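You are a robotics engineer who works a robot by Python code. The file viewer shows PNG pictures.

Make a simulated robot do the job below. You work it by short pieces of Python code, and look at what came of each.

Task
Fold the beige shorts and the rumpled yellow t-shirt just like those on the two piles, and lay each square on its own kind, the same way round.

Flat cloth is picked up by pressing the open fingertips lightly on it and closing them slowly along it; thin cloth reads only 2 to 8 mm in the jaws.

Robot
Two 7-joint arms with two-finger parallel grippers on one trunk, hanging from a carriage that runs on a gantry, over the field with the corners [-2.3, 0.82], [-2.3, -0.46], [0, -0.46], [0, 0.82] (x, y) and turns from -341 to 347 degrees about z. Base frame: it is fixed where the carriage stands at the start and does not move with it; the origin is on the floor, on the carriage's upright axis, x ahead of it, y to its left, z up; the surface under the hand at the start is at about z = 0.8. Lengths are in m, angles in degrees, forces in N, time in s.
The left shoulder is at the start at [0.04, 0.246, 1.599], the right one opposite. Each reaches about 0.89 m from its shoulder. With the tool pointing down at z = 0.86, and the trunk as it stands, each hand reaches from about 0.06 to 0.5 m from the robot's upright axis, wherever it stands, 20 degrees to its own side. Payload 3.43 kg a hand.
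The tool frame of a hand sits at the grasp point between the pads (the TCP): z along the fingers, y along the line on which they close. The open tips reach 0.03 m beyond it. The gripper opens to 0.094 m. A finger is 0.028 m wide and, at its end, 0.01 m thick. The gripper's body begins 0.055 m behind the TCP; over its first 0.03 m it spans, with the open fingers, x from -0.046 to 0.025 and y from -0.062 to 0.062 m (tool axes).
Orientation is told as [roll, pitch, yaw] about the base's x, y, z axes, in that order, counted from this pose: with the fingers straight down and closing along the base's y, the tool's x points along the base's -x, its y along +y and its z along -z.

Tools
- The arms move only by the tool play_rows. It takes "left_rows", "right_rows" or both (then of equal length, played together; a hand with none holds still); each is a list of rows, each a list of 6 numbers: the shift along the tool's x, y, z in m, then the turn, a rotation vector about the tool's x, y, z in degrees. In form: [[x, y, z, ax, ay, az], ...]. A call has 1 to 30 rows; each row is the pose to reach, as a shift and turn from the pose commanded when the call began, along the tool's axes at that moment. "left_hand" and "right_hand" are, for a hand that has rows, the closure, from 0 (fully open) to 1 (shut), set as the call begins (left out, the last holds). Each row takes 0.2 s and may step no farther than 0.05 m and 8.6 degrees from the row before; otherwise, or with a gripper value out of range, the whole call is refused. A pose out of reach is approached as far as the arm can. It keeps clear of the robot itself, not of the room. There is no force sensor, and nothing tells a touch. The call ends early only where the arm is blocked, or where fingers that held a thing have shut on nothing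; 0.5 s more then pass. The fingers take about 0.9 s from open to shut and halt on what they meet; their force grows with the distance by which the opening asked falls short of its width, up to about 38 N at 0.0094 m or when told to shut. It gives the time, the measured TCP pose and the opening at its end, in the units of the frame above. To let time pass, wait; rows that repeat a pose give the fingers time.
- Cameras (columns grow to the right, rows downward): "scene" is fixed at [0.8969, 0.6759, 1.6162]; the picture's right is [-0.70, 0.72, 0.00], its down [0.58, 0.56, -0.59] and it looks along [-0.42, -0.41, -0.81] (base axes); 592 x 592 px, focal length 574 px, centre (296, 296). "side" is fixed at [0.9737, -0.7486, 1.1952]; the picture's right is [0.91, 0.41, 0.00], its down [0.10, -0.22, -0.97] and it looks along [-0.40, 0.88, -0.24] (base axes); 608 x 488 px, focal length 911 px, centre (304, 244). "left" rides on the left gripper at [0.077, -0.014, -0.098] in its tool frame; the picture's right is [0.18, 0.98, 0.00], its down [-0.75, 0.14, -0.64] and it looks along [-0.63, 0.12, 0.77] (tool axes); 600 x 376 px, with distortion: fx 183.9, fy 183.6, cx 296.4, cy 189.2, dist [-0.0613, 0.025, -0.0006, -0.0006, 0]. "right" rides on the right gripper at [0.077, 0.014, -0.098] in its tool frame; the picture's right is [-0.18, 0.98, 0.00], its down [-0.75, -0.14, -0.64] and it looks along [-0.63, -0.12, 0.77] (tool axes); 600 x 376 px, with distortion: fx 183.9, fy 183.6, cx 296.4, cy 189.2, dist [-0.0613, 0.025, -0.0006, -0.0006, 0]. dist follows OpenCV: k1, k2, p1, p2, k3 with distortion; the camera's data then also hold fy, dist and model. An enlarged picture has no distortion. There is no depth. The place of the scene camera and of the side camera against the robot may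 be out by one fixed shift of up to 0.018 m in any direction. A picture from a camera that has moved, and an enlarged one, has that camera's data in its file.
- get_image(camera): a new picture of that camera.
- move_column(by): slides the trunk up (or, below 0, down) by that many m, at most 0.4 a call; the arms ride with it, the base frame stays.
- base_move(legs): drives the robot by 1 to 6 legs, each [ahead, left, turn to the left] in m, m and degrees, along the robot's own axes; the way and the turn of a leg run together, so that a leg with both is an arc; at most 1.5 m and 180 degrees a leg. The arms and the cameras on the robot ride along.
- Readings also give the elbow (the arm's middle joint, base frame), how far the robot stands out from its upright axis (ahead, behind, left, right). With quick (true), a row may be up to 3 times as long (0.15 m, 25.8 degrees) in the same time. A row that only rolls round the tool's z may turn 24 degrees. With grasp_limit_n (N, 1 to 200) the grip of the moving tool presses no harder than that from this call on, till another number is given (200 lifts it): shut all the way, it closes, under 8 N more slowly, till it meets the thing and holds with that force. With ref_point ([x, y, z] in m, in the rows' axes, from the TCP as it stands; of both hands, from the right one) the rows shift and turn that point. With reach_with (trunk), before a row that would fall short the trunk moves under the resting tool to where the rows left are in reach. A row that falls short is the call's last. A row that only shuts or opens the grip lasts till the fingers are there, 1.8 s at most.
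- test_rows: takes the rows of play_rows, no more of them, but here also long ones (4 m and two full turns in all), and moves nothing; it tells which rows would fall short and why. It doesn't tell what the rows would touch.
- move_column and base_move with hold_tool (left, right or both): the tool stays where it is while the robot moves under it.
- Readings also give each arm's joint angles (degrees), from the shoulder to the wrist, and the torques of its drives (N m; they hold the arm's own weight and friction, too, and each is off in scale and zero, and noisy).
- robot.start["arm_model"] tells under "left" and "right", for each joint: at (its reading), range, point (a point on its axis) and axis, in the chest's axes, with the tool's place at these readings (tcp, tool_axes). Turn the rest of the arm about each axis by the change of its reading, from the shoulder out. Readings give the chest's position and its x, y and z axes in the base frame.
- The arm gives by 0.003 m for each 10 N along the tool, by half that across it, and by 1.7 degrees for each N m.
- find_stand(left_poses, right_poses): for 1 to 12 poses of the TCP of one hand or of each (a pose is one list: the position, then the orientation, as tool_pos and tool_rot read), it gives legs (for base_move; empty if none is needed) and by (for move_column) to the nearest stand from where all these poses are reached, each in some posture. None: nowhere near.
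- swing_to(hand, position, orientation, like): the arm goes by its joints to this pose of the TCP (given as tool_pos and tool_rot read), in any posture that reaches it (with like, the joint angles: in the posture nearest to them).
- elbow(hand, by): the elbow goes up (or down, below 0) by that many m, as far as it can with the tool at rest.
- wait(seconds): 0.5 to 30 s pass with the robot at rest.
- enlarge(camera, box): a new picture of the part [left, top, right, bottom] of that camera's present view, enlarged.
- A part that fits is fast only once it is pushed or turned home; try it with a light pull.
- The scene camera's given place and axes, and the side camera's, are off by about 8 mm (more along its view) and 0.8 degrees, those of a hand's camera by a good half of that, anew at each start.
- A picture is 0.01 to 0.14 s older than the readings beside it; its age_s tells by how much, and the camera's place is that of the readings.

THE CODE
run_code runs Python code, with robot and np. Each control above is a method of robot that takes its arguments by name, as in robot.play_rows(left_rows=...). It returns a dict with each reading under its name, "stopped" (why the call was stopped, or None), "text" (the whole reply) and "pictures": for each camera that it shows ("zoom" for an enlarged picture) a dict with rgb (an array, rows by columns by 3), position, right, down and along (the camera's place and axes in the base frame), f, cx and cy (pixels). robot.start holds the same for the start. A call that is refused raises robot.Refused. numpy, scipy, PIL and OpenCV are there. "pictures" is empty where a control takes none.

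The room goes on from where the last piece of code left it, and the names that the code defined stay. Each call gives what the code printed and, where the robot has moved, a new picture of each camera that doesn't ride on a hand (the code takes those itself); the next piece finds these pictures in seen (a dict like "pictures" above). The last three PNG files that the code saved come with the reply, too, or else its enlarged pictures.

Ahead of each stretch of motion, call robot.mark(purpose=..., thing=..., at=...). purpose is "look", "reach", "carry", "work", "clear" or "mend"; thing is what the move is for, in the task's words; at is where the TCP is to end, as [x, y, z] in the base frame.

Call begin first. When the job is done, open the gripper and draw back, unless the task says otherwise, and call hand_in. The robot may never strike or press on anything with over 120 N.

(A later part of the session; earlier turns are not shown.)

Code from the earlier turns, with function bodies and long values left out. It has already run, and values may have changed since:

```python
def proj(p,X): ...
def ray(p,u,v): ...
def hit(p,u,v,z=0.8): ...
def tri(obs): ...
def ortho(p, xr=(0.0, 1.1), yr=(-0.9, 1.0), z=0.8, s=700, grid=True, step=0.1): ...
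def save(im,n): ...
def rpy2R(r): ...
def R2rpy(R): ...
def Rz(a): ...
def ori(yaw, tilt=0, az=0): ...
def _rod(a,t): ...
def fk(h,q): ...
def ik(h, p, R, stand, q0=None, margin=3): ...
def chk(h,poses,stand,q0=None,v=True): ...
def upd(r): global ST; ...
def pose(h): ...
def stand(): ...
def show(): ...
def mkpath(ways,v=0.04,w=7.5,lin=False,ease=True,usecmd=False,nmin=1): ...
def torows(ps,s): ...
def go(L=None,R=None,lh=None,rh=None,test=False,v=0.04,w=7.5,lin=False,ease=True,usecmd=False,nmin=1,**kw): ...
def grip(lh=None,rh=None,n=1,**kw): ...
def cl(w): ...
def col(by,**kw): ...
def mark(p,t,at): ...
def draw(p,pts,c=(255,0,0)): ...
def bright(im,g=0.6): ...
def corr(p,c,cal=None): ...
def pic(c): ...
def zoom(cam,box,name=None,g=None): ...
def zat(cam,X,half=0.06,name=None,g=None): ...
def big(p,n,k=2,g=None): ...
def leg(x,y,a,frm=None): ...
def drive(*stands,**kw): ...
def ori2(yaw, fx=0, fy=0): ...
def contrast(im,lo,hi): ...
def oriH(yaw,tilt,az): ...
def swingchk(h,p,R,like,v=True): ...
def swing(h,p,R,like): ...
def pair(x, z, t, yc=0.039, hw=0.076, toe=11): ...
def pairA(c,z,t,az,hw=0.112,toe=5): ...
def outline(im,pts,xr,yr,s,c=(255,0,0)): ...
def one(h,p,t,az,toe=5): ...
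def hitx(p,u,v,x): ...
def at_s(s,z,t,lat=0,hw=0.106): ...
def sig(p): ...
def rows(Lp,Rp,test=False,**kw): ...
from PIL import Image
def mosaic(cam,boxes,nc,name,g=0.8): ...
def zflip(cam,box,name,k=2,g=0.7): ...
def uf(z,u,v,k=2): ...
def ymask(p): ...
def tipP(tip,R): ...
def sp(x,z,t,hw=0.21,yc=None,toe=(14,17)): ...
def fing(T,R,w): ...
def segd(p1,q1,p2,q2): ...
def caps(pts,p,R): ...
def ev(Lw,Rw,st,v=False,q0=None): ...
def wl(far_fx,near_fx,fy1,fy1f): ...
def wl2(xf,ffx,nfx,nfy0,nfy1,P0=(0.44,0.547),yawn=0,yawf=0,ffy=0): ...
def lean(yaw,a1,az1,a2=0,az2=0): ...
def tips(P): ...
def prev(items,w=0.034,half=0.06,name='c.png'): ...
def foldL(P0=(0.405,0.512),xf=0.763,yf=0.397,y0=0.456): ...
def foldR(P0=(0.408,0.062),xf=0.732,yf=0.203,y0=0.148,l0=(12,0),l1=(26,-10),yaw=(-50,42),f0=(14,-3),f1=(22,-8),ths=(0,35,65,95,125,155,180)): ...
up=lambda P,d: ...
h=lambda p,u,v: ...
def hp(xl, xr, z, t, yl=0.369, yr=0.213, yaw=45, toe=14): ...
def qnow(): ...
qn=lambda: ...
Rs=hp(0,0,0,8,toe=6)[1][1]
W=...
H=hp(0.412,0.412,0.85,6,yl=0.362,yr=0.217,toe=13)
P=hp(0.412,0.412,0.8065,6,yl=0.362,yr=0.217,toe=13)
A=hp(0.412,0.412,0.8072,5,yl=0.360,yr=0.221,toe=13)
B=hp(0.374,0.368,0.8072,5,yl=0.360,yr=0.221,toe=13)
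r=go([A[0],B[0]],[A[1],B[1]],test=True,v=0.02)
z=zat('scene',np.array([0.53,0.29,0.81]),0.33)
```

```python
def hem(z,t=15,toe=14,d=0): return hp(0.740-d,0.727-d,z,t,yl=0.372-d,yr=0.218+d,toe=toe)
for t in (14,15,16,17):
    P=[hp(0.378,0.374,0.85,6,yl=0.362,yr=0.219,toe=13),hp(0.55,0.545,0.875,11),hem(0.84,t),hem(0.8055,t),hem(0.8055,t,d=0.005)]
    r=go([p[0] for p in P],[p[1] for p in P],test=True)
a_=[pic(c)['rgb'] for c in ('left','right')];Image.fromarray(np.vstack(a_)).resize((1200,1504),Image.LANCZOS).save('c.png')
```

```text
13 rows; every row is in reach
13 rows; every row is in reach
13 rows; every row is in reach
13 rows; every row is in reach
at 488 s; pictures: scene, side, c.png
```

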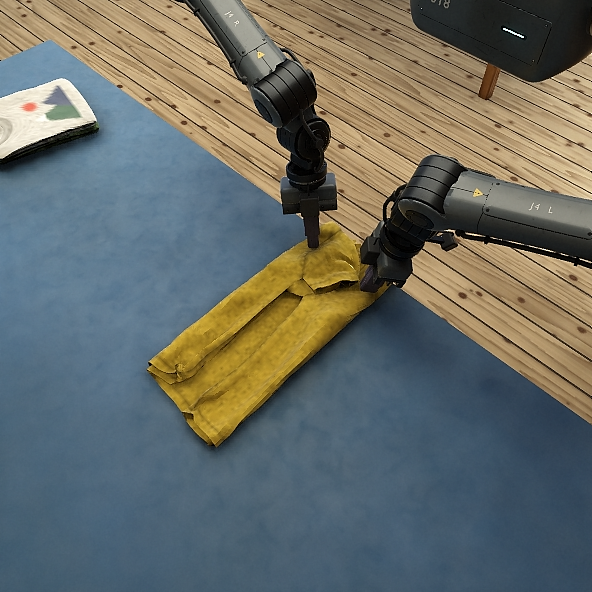

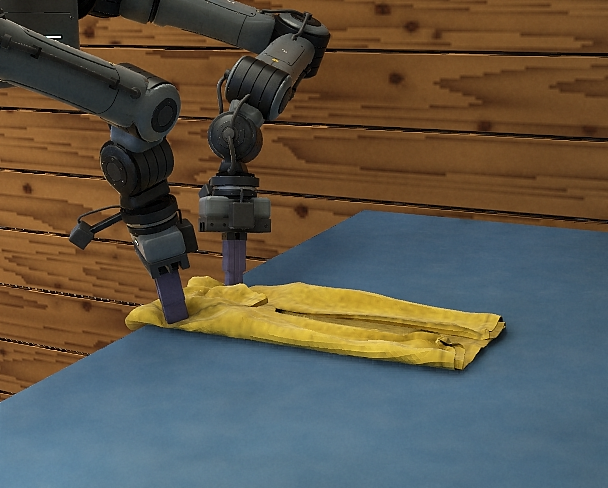

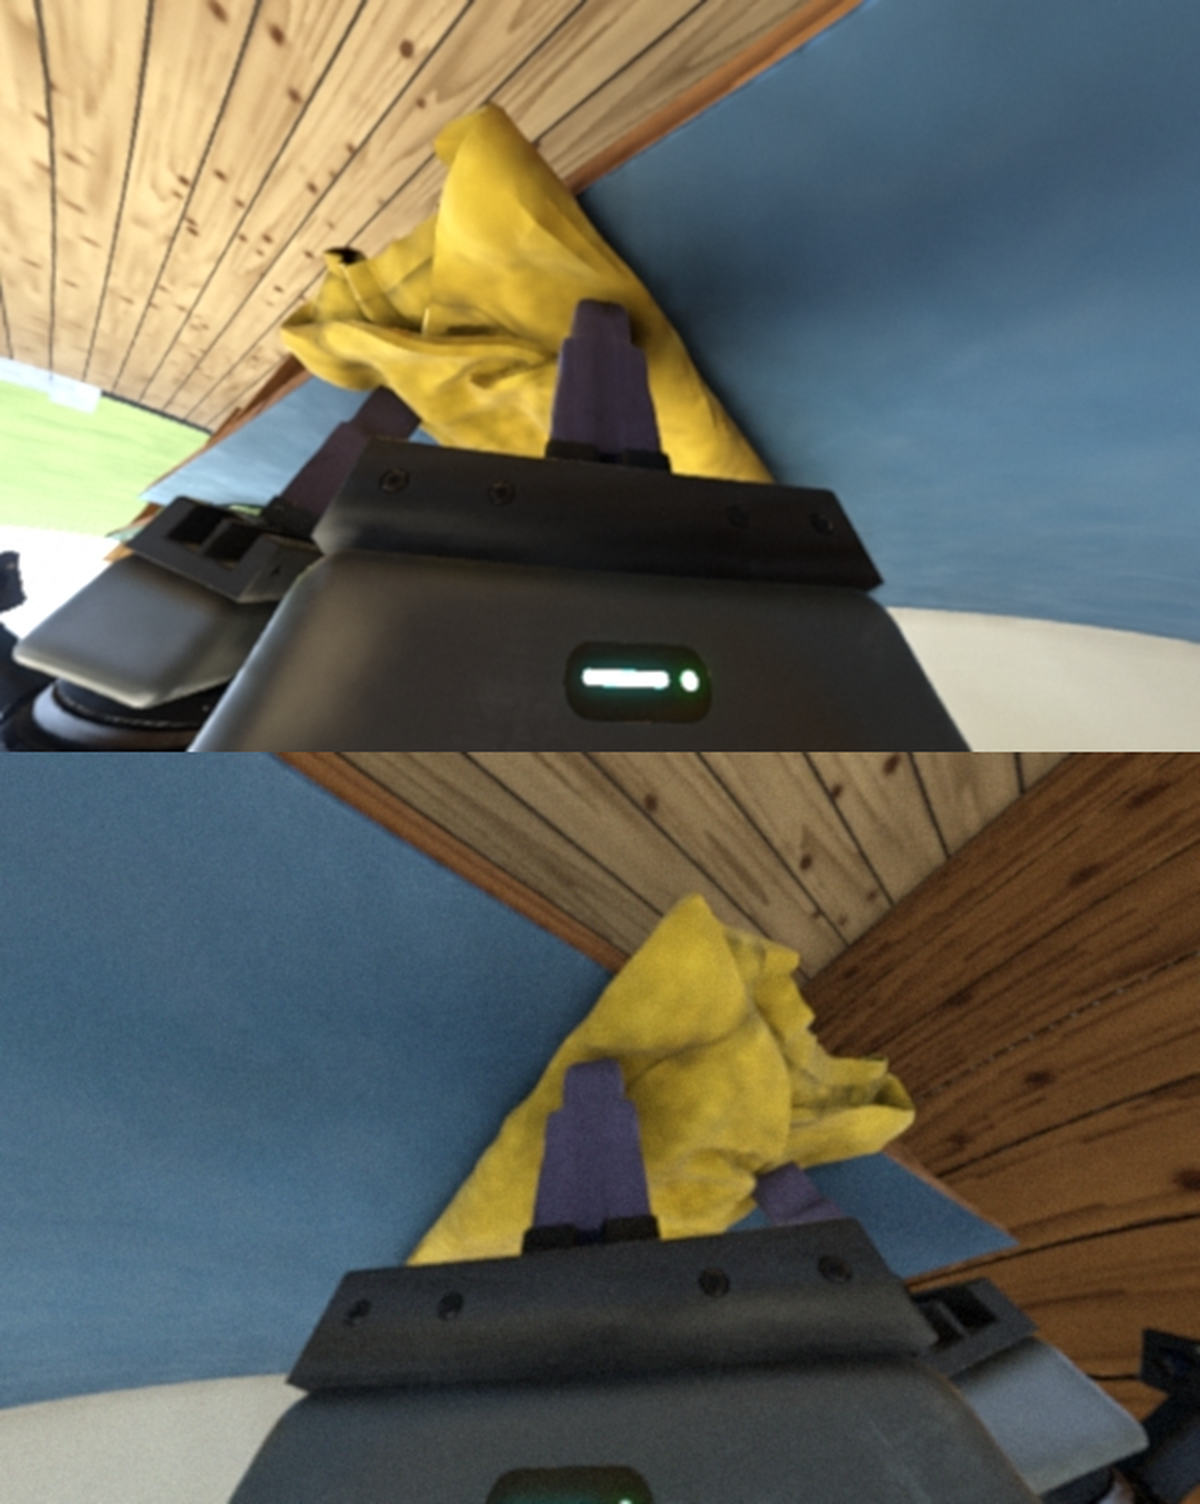

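```python
B=hp(0.369,0.360,0.8072,5,yl=0.360,yr=0.221,toe=13);U=hp(0.370,0.361,0.845,6,yl=0.362,yr=0.219,toe=13)
def hem(z,t=14,toe=14,d=0): return hp(0.734-d,0.720-d,z,t,yl=0.372-d,yr=0.218+d,toe=toe)
go([B[0]],[B[1]],v=0.012,usecmd=True)
mark('reach','yellow t-shirt, hem corners',hem(0.8055)[0][0])
go([U[0]],[U[1]],v=0.04)
P=[hp(0.42,0.412,0.868,8,yl=0.365,yr=0.217,toe=13),hp(0.58,0.57,0.872,11),hem(0.845)]
go([p[0] for p in P],[p[1] for p in P],lh=cl(0.038),rh=cl(0.038),v=0.045);show()
G=hem(0.8055);prev([('left',G[0]),('right',G[1])],0.038,0.07,'c.png')
z=zat('scene',np.array([0.53,0.29,0.81]),0.33); save(ortho(z,(0.24,0.84),(0.1,0.50),0.81,1900,True,0.05),'b.png')
```

```text
left [0.7274 0.3761 0.8755] [  0.8 -19.7 -47.2] w 0.0381 q [  81   -6 -126   14  -47   34   85] elb [0.367, 0.469, 1.18]
right [0.7128 0.2108 0.8727] [ -0.4 -19.8  46.7] w 0.0381 q [  84   -3 -121   25  -48   27   86] elb [0.368, 0.084, 1.195]
stand (-0.0021, 0.2862, -0.6, 1.2486) t 492.1
at 492 s; pictures: scene, side, c.png, b.png
```

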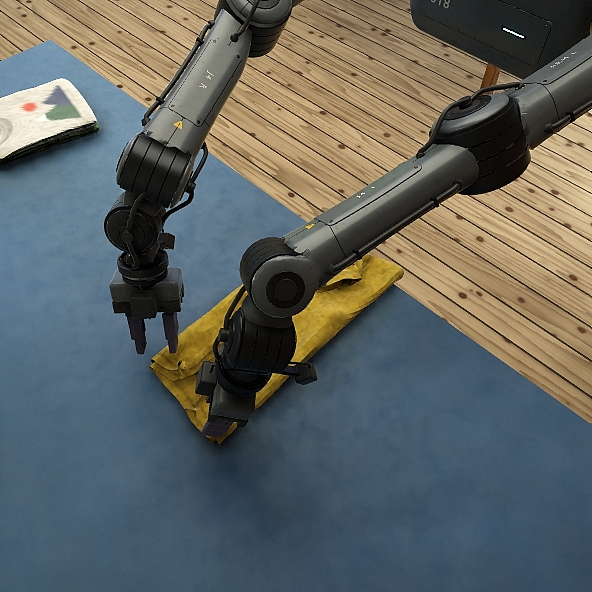

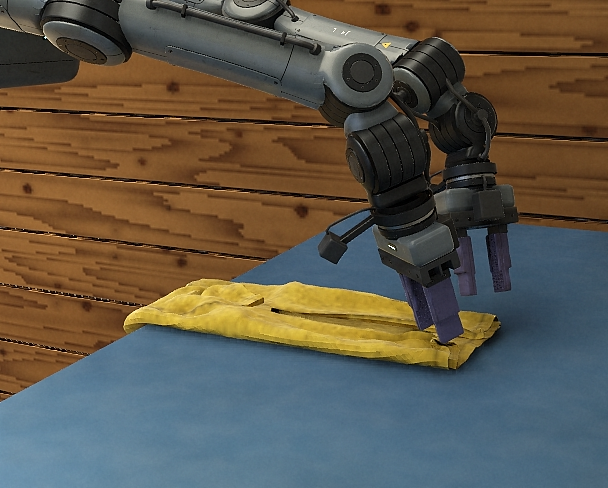

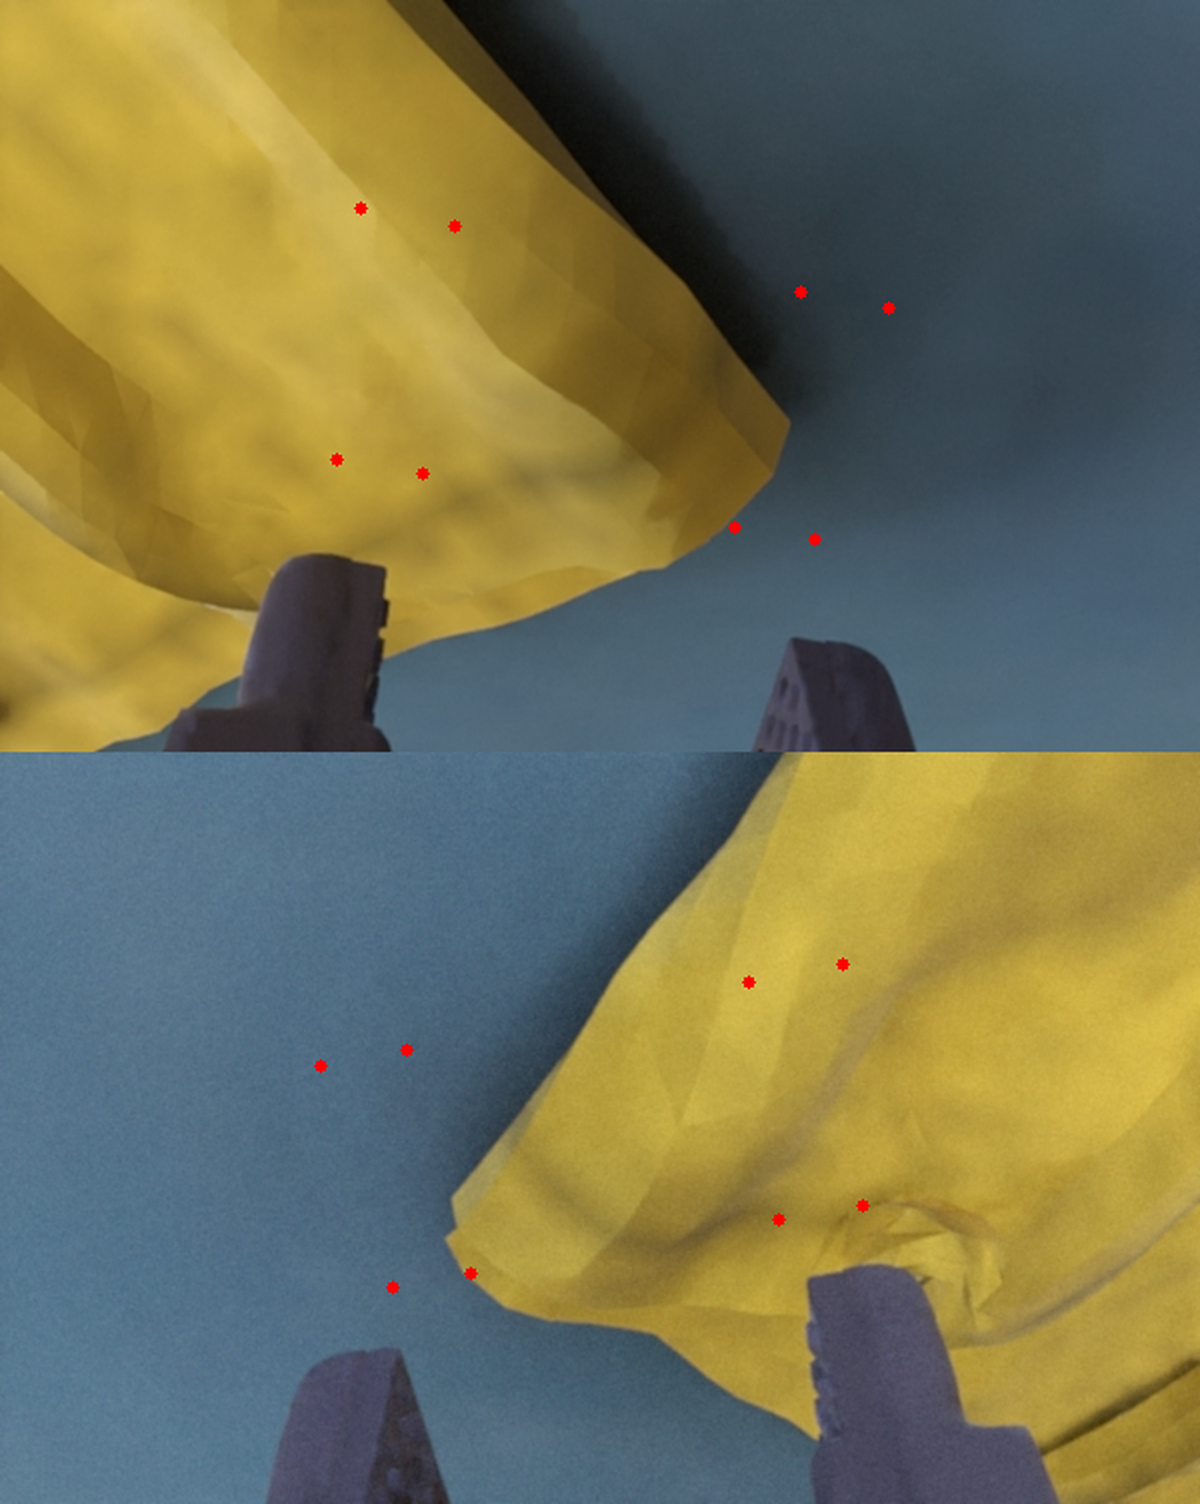

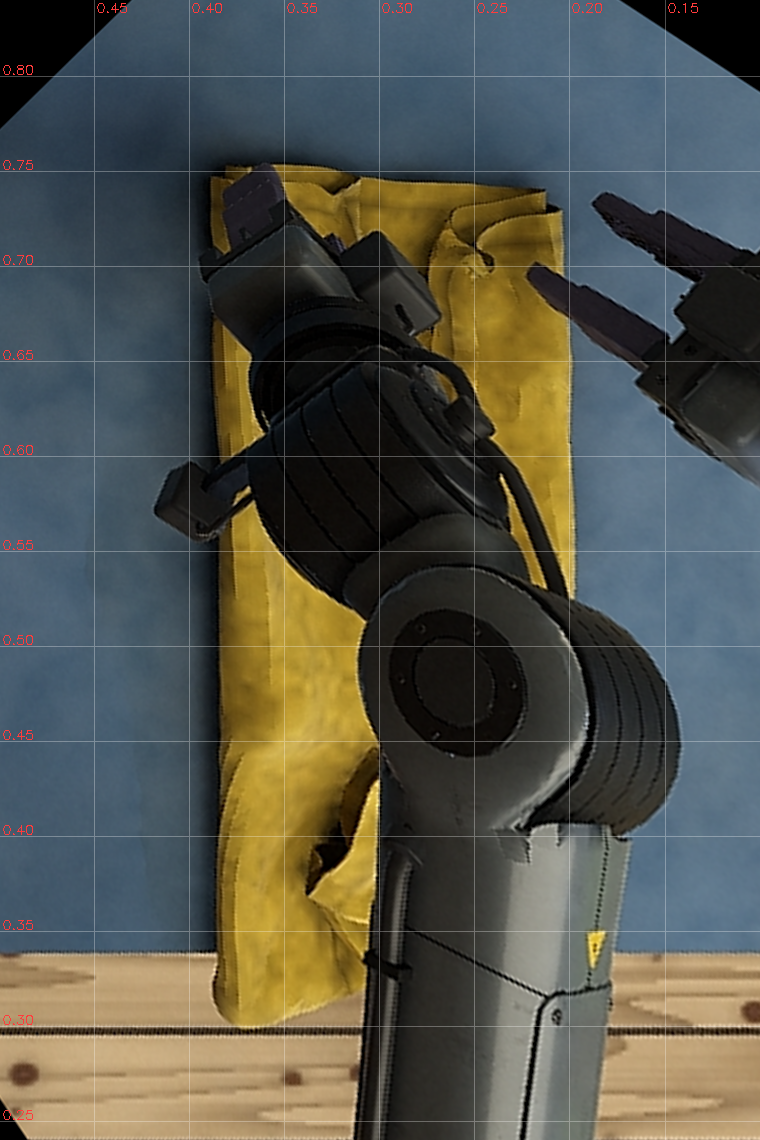

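```python
def hem(z,t=15,toe=14.5,d=0): return hp(0.7345-d,0.7205-d,z,t,yl=0.373-d,yr=0.218+d,toe=toe)
G=hem(0.805);G2=hem(0.805,d=0.006)
r=go([G[0],G2[0]],[G[1],G2[1]],test=True,v=0.02)
if 'every row' in r['text']:
    go([G[0]],[G[1]],v=0.02,lh=cl(0.041),rh=cl(0.041));print(pose('left')[0]-G[0][0],pose('right')[0]-G[1][0])
    go([G2[0]],[G2[1]],lh=1,rh=1,nmin=3,usecmd=True,ease=False)
show()
prev([('left',pose('left')),('right',pose('right'))],0.005,0.07,'c.png')
z=zat('side',np.array([0.70,0.27,0.82]),0.12);big(z,'a.png',2,0.9)
```

```text
4 rows; every row is in reach
[ 0.0008 -0.0001  0.0027] [ 0.0012 -0.0002  0.0034]
right off by [0.0023 0.     0.0034]
left [0.7224 0.3743 0.8356] [  0.3 -21.2 -47.1] w 0.003 q [  79   -4 -129   20  -39   32   91] elb [0.367, 0.486, 1.166]
right [0.7093 0.2165 0.8365] [ -0.3 -20.9  47.1] w 0.0026 q [  79   -5 -122   20  -44   27   86] elb [0.36, 0.097, 1.167]
stand (-0.0021, 0.2862, -0.6, 1.2483) t 494.3
at 494 s; pictures: scene, side, c.png, a.png
```

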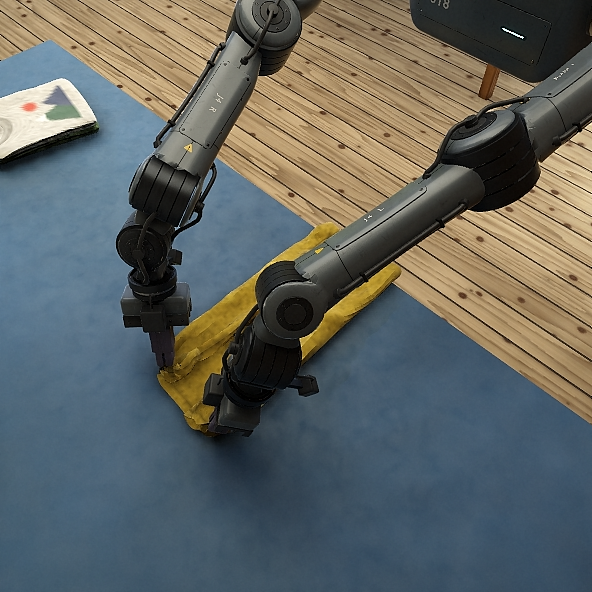

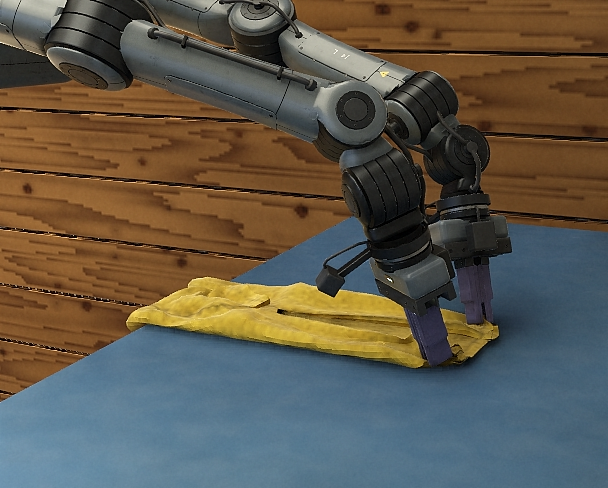

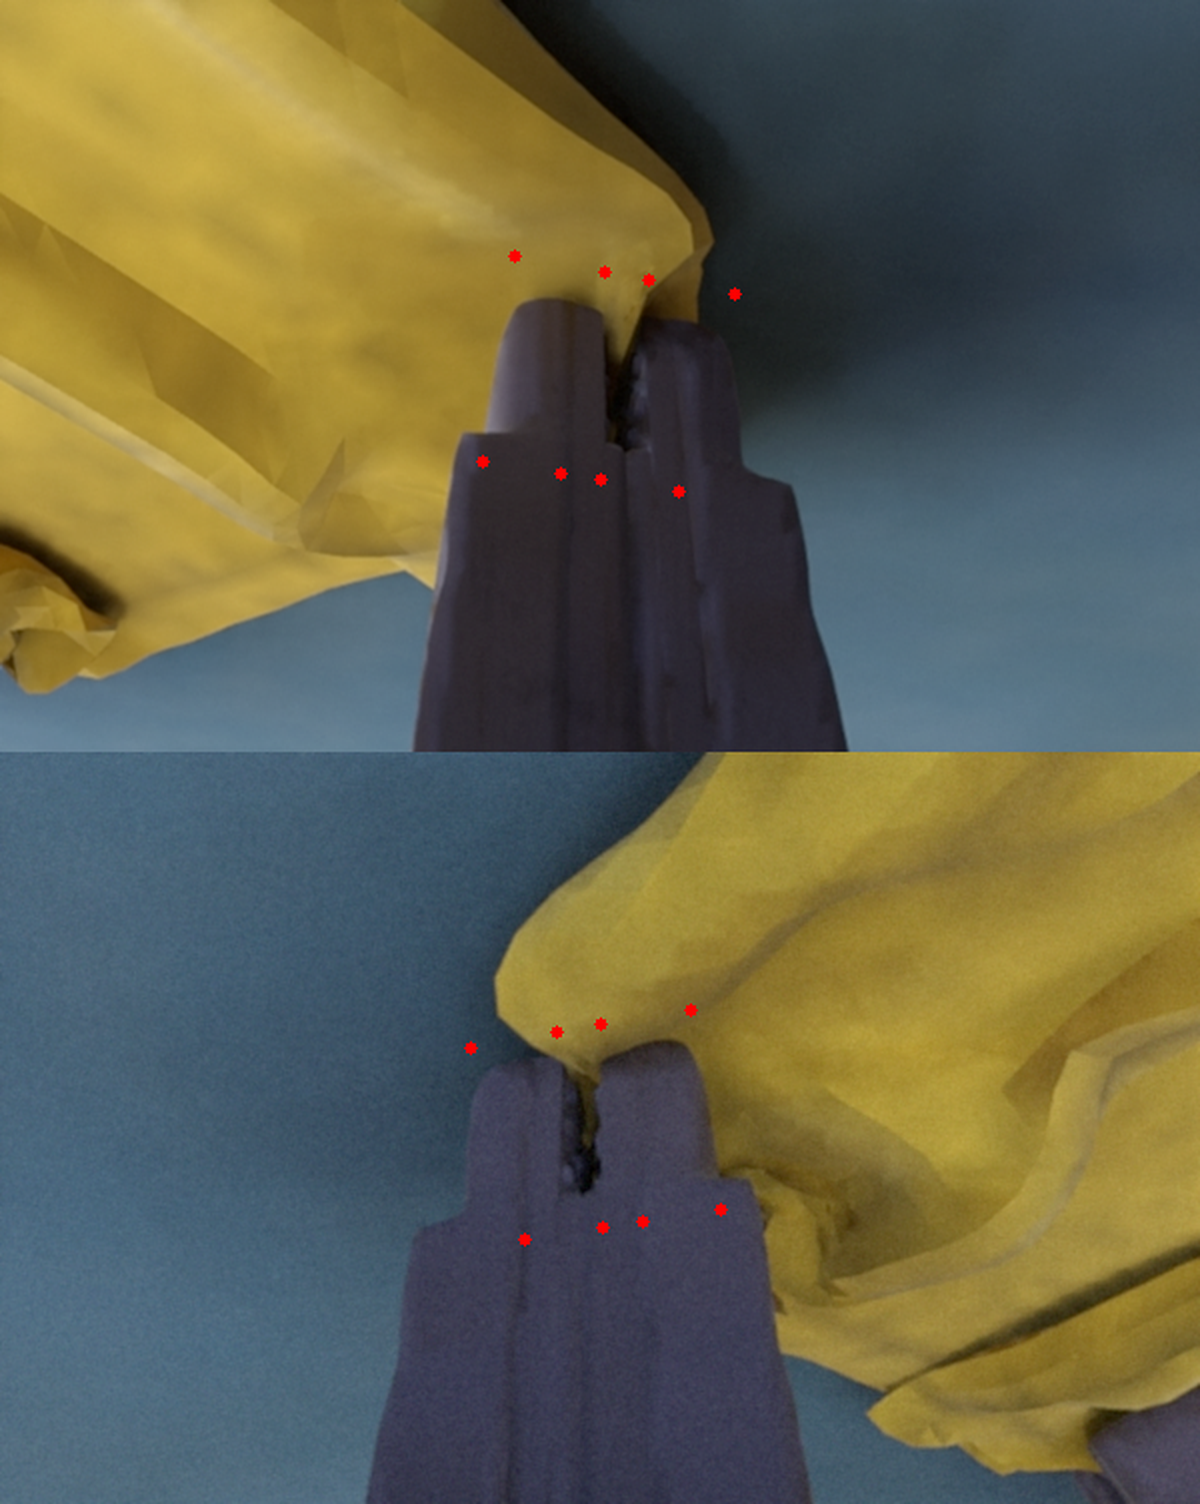

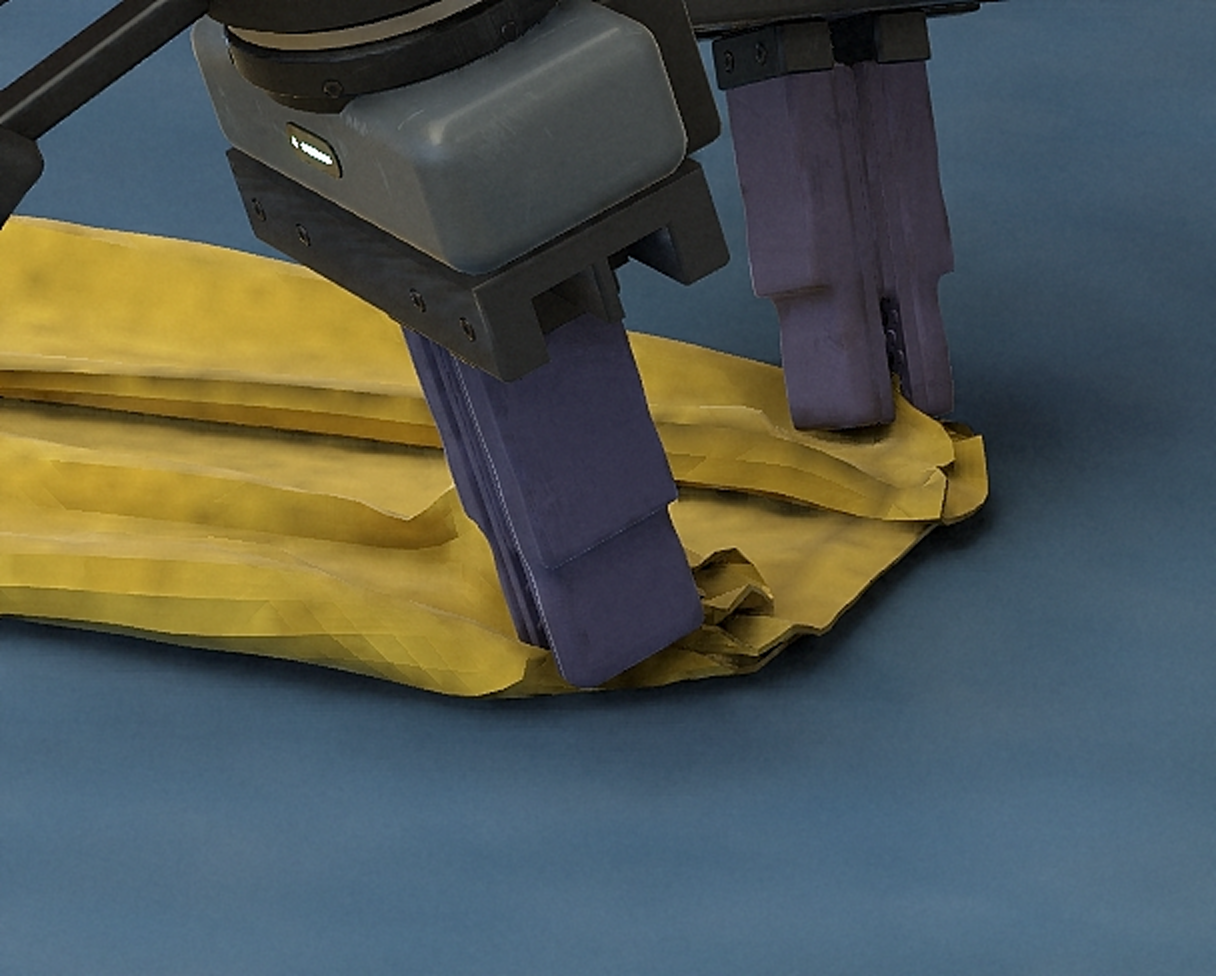

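```python
def hf(x,z,t,yaw,toe=15,sk=0.007,hw=0.0705,yc=0.294): return hp(x+sk,x-sk,z,t,yl=yc+hw,yr=yc-hw,yaw=yaw,toe=toe)
P=[hf(0.716,0.835,15,48),hf(0.685,0.885,17,56),hf(0.64,0.925,20,66)]
r=go([p[0] for p in P],[p[1] for p in P],test=True,v=0.03)
if 'every row' in r['text']:
    mark('work','yellow t-shirt, fold hem to the shoulders',hf(0.315,0.83,70,90)[0][0])
    go([p[0] for p in P],[p[1] for p in P],v=0.03)
show()
z=zat('side',np.array([0.58,0.27,0.87]),0.24);big(z,'a.png',2,0.9)
z=zat('scene',np.array([0.62,0.29,0.86]),0.2);big(z,'b.png',2,0.9)
a_=[pic(c)['rgb'] for c in ('left','right')];Image.fromarray(np.vstack(a_)).resize((1200,1504),Image.LANCZOS).save('c.png')
```

```text
6 rows; every row is in reach
left [0.6356 0.3718 0.9498] [ 13.4 -20.7 -70.9] w 0.003 q [ 100   22 -117   81  -46    2   84] elb [0.364, 0.636, 1.289]
right [0.621  0.2164 0.949 ] [-13.4 -20.9  70.9] w 0.0026 q [  95   22 -109   82  -51   -2   81] elb [0.357, -0.063, 1.268]
stand (-0.0021, 0.2862, -0.6, 1.2488) t 496.1
at 497 s; pictures: scene, side, a.png, b.png, c.png
```

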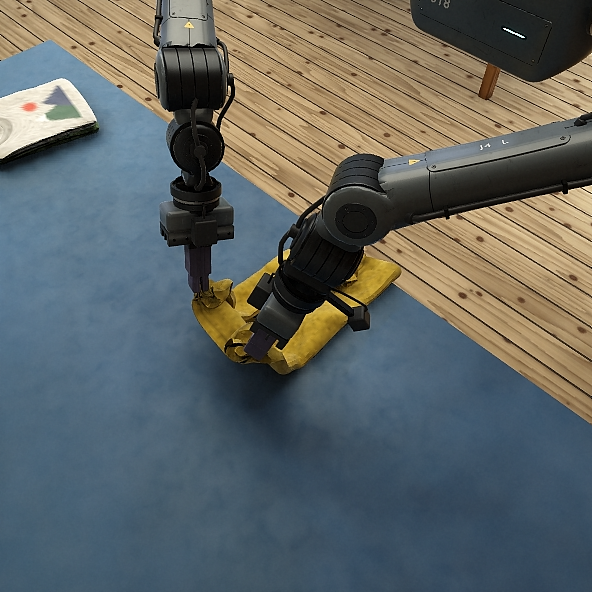

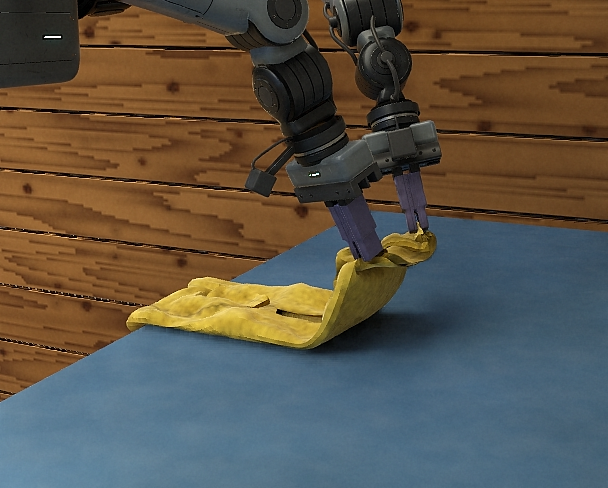

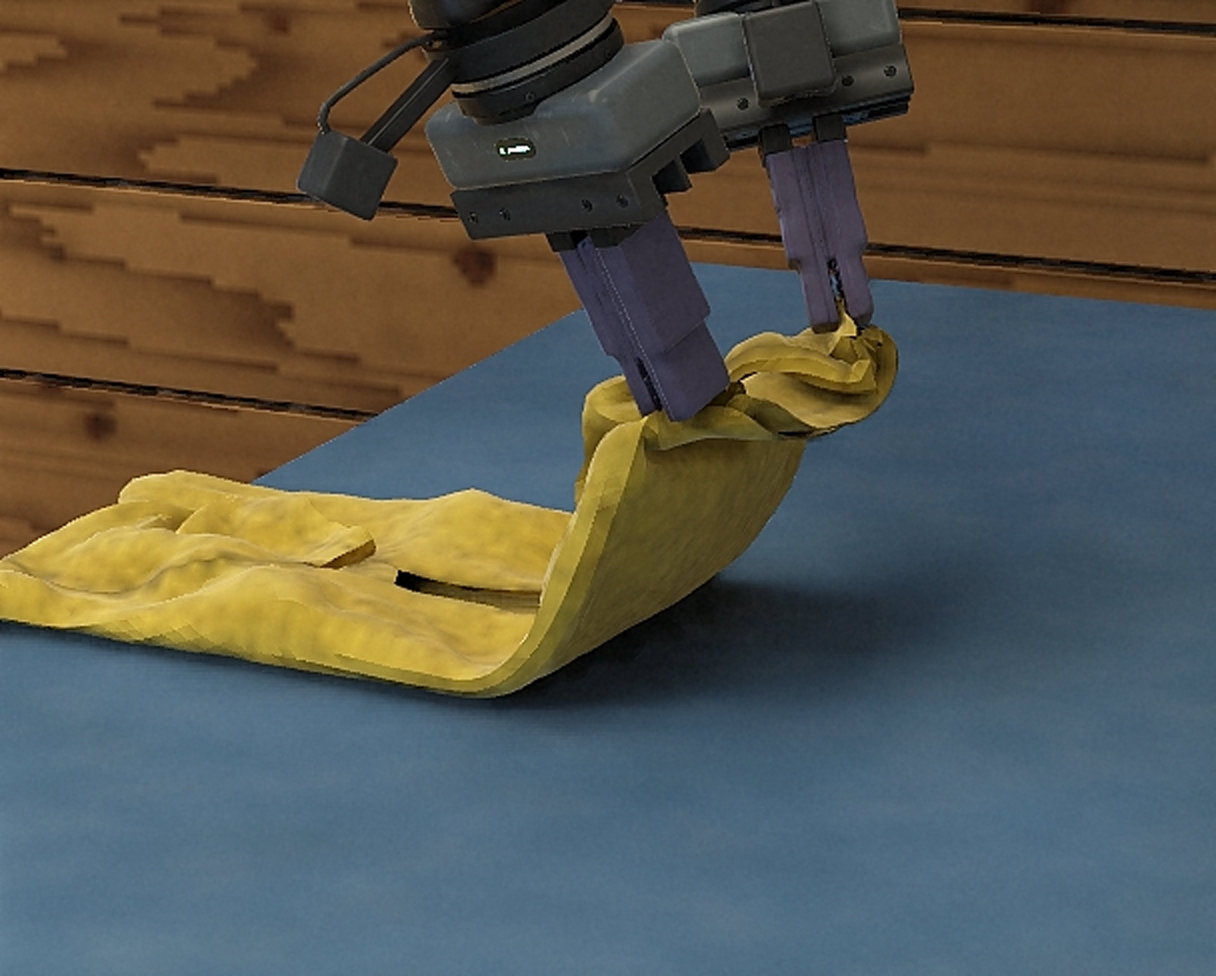

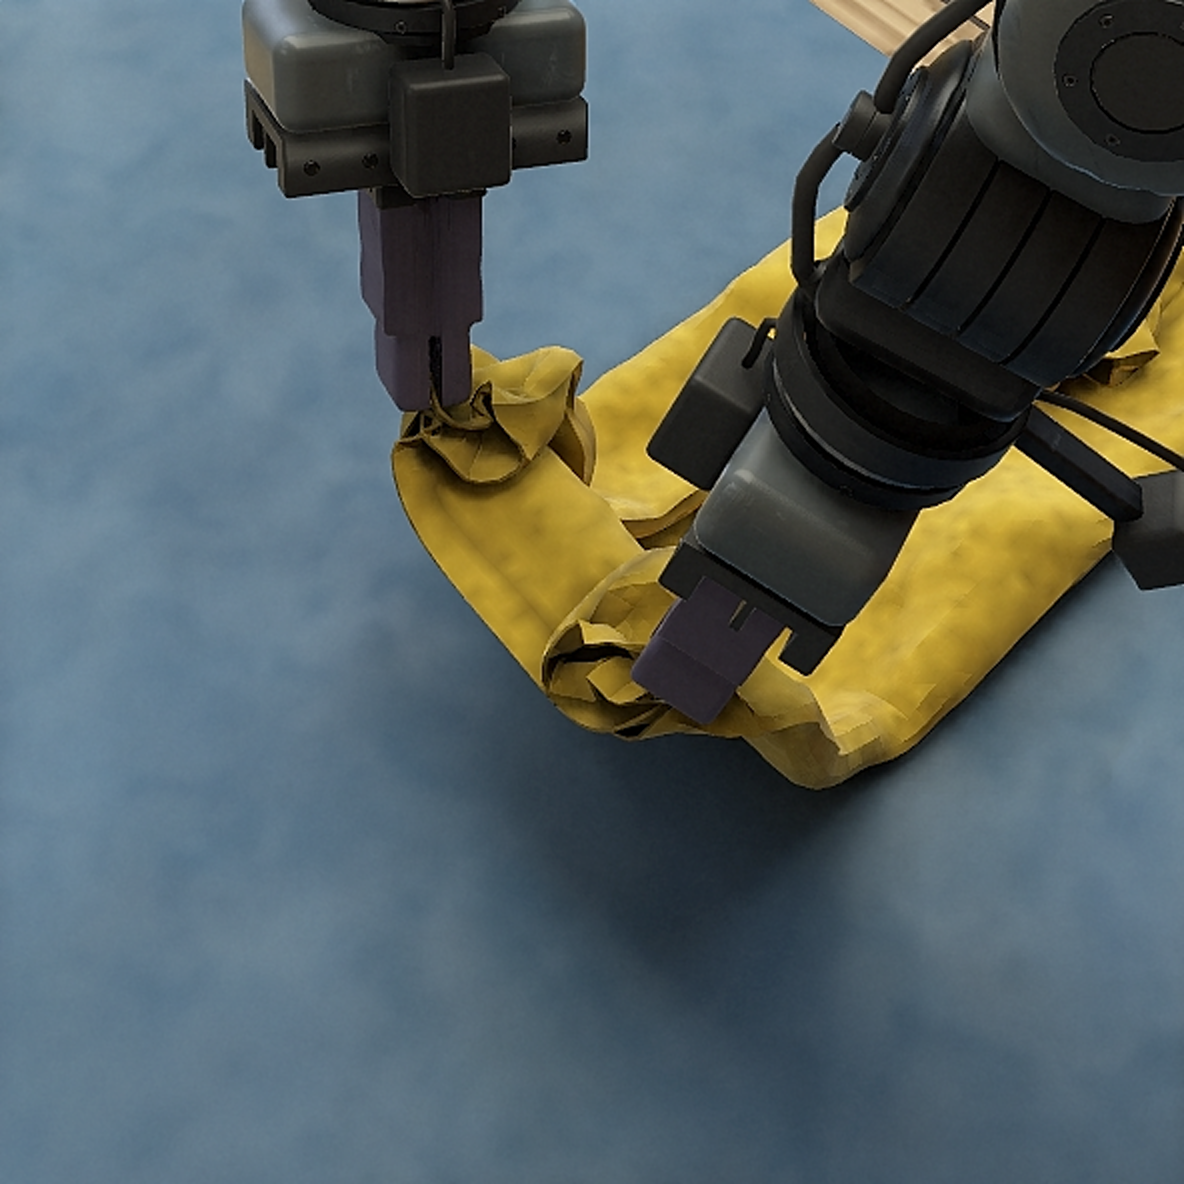

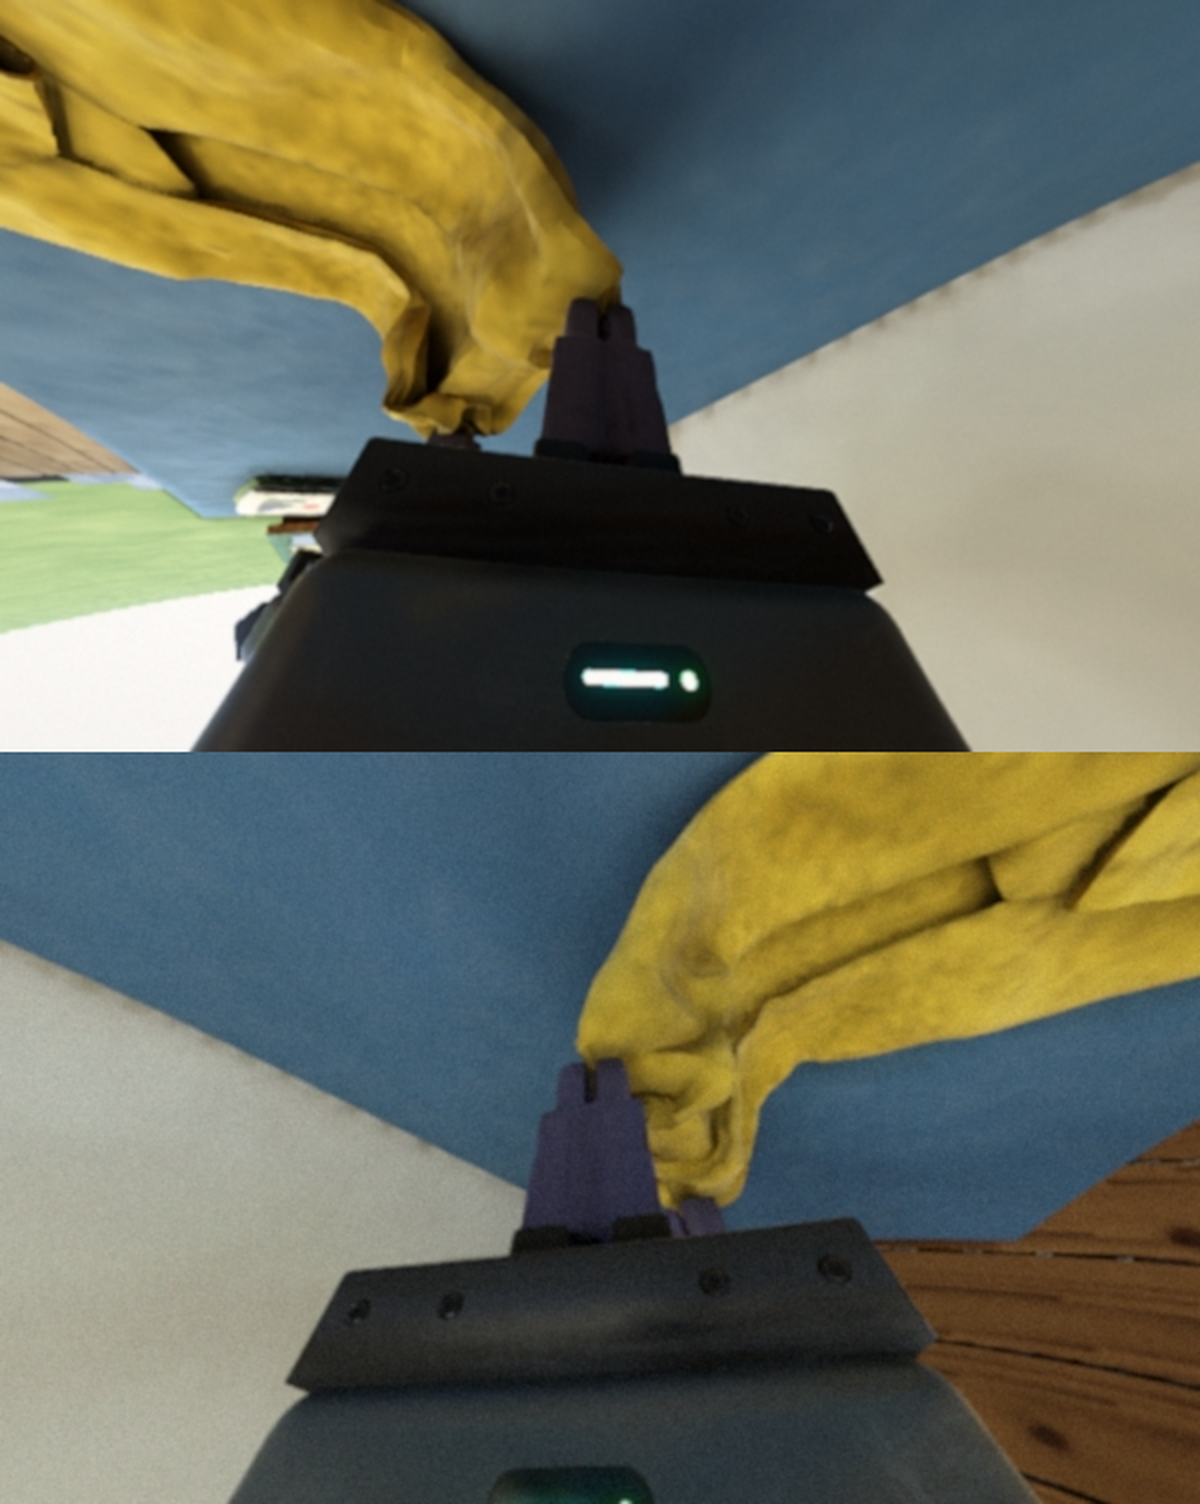

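```python
hw=0.078
P1=[hf(0.615,0.942,38,76,hw=0.075),hf(0.58,0.955,55,84,hw=hw)]
for bx,cz in ((-0.18,1.25),(-0.22,1.25),(-0.18,1.33),(-0.25,1.25)):
    dz=cz-1.25
    P2=[hf(0.58+bx,0.955,55,84,hw=hw),hf(0.345,0.90,72,90,hw=hw,sk=0.002),hf(0.305,0.832,85,90,hw=hw,sk=0),pair(0.26,0.81,88,yc=0.293,hw=0.076),pair(0.296,0.803,88,yc=0.293,hw=0.076),pair(0.30,0.95,70,yc=0.293,hw=0.076)]
    Ws=P1+P2;sts=[(0,0.286,0,1.25)]*2+[(bx,0.286,0,cz)]*len(P2)
    print(bx,cz,np.round(ev([p[0] for p in Ws],[p[1] for p in Ws],sts,q0=qn(),v=(bx==-0.22)),3))
```

```text
-0.18 1.25 [0.    0.063 3.   ]
left [0.604 0.377 0.965] [ 103   30 -122  102  -34  -23   74] 0.000 [0.34 0.68 1.3 ]
right [0.59  0.211 0.965] [  98   31 -114  103  -39  -27   73] 0.000 [ 0.34 -0.11  1.28]
  clear 0.086
left [0.563 0.38  0.972] [ 105   33 -132  116  -15  -48   57] 0.000 [0.33 0.7  1.31]
right [0.549 0.208 0.972] [ 100   34 -126  117  -19  -51   56] 0.000 [ 0.33 -0.13  1.28]
  clear 0.092
left [0.343 0.38  0.972] [ 105   33 -132  116  -15  -48   57] 0.000 [0.11 0.7  1.31]
right [0.329 0.208 0.972] [ 100   34 -126  117  -19  -51   56] 0.000 [ 0.11 -0.13  1.28]
  clear 0.092
left [0.319 0.38  0.909] [  84   28 -144  109   55  -58   -7] 0.000 [0.12 0.68 1.19]
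right [0.315 0.208 0.909] [  83   26 -144  108   56  -61   -8] 0.000 [ 0.13 -0.09  1.19]
  clear 0.092
left [0.276 0.38  0.835] [  52   27 -128   91   81  -37  -39] 0.000 [0.05 0.67 1.04]
right [0.276 0.208 0.835] [  51   25 -128   90   81  -38  -40] 0.000 [ 0.05 -0.08  1.04]
  clear 0.092
left [0.26  0.369 0.81 ] [  37   25 -114   84   81  -28  -47] 0.000 [0.   0.65 0.99]
right [0.26  0.217 0.81 ] [  37   23 -113   83   81  -28  -48] 0.000 [ 0.   -0.07  0.98]
  clear 0.063
left [0.296 0.369 0.803] [  39   24 -112   79   75  -28  -41] 0.000 [0.01 0.64 0.99]
right [0.296 0.217 0.803] [  38   22 -111   77   75  -29  -42] 0.000 [ 0.01 -0.06  0.99]
  clear 0.063
left [0.3   0.369 0.95 ] [  53   40 -102  117   53  -58  -43] 0.000 [0.04 0.73 1.08]
right [0.3   0.217 0.95 ] [  53   37 -101  116   55  -59  -45] 0.000 [ 0.05 -0.14  1.07]
  clear 0.063
-0.22 1.25 [0.    0.063 3.   ]
-0.18 1.33 [0.    0.063 3.   ]
-0.25 1.25 [0.    0.063 3.   ]
at 497 s; pictures: none, as the robot has not moved
```

```python
P1=[hf(0.615,0.942,38,76,hw=0.075),hf(0.58,0.952,55,84,hw=hw)]
r=go([p[0] for p in P1],[p[1] for p in P1],test=True,v=0.03)
if 'every row' in r['text']:
    go([p[0] for p in P1],[p[1] for p in P1],v=0.03)
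    drive((-0.20,0.288,0));show()
    P2=[hf(0.345,0.905,68,88,hw=hw,sk=0.004),hf(0.308,0.84,80,90,hw=hw,sk=0.0)]
    r=go([p[0] for p in P2],[p[1] for p in P2],test=True,v=0.03)
z=zat('side',np.array([0.45,0.27,0.87]),0.22);big(z,'a.png',2,0.9)
z=zat('scene',np.array([0.43,0.29,0.86]),0.2);big(z,'b.png',2,0.9)
a_=[pic(c)['rgb'] for c in ('left','right')];Image.fromarray(np.vstack(a_)).resize((1200,1504),Image.LANCZOS).save('c.png')
```

```text
7 rows; every row is in reach
stand (-0.2053, 0.2949, -0.3, 1.2489)
left [0.361  0.3884 0.9684] [ 55.2 -13.8 -98.4] w 0.0026 q [  99   37 -126  116  -16  -49   52] elb [0.122, 0.722, 1.276]
right [0.3492 0.217  0.9681] [-55.2 -13.6  99.8] w 0.0022 q [  98   35 -124  116  -18  -51   52] elb [0.13, -0.126, 1.272]
stand (-0.2053, 0.2949, -0.3, 1.2489) t 500.4
6 rows; every row is in reach
at 500 s; pictures: scene, side, a.png, b.png, c.png
```

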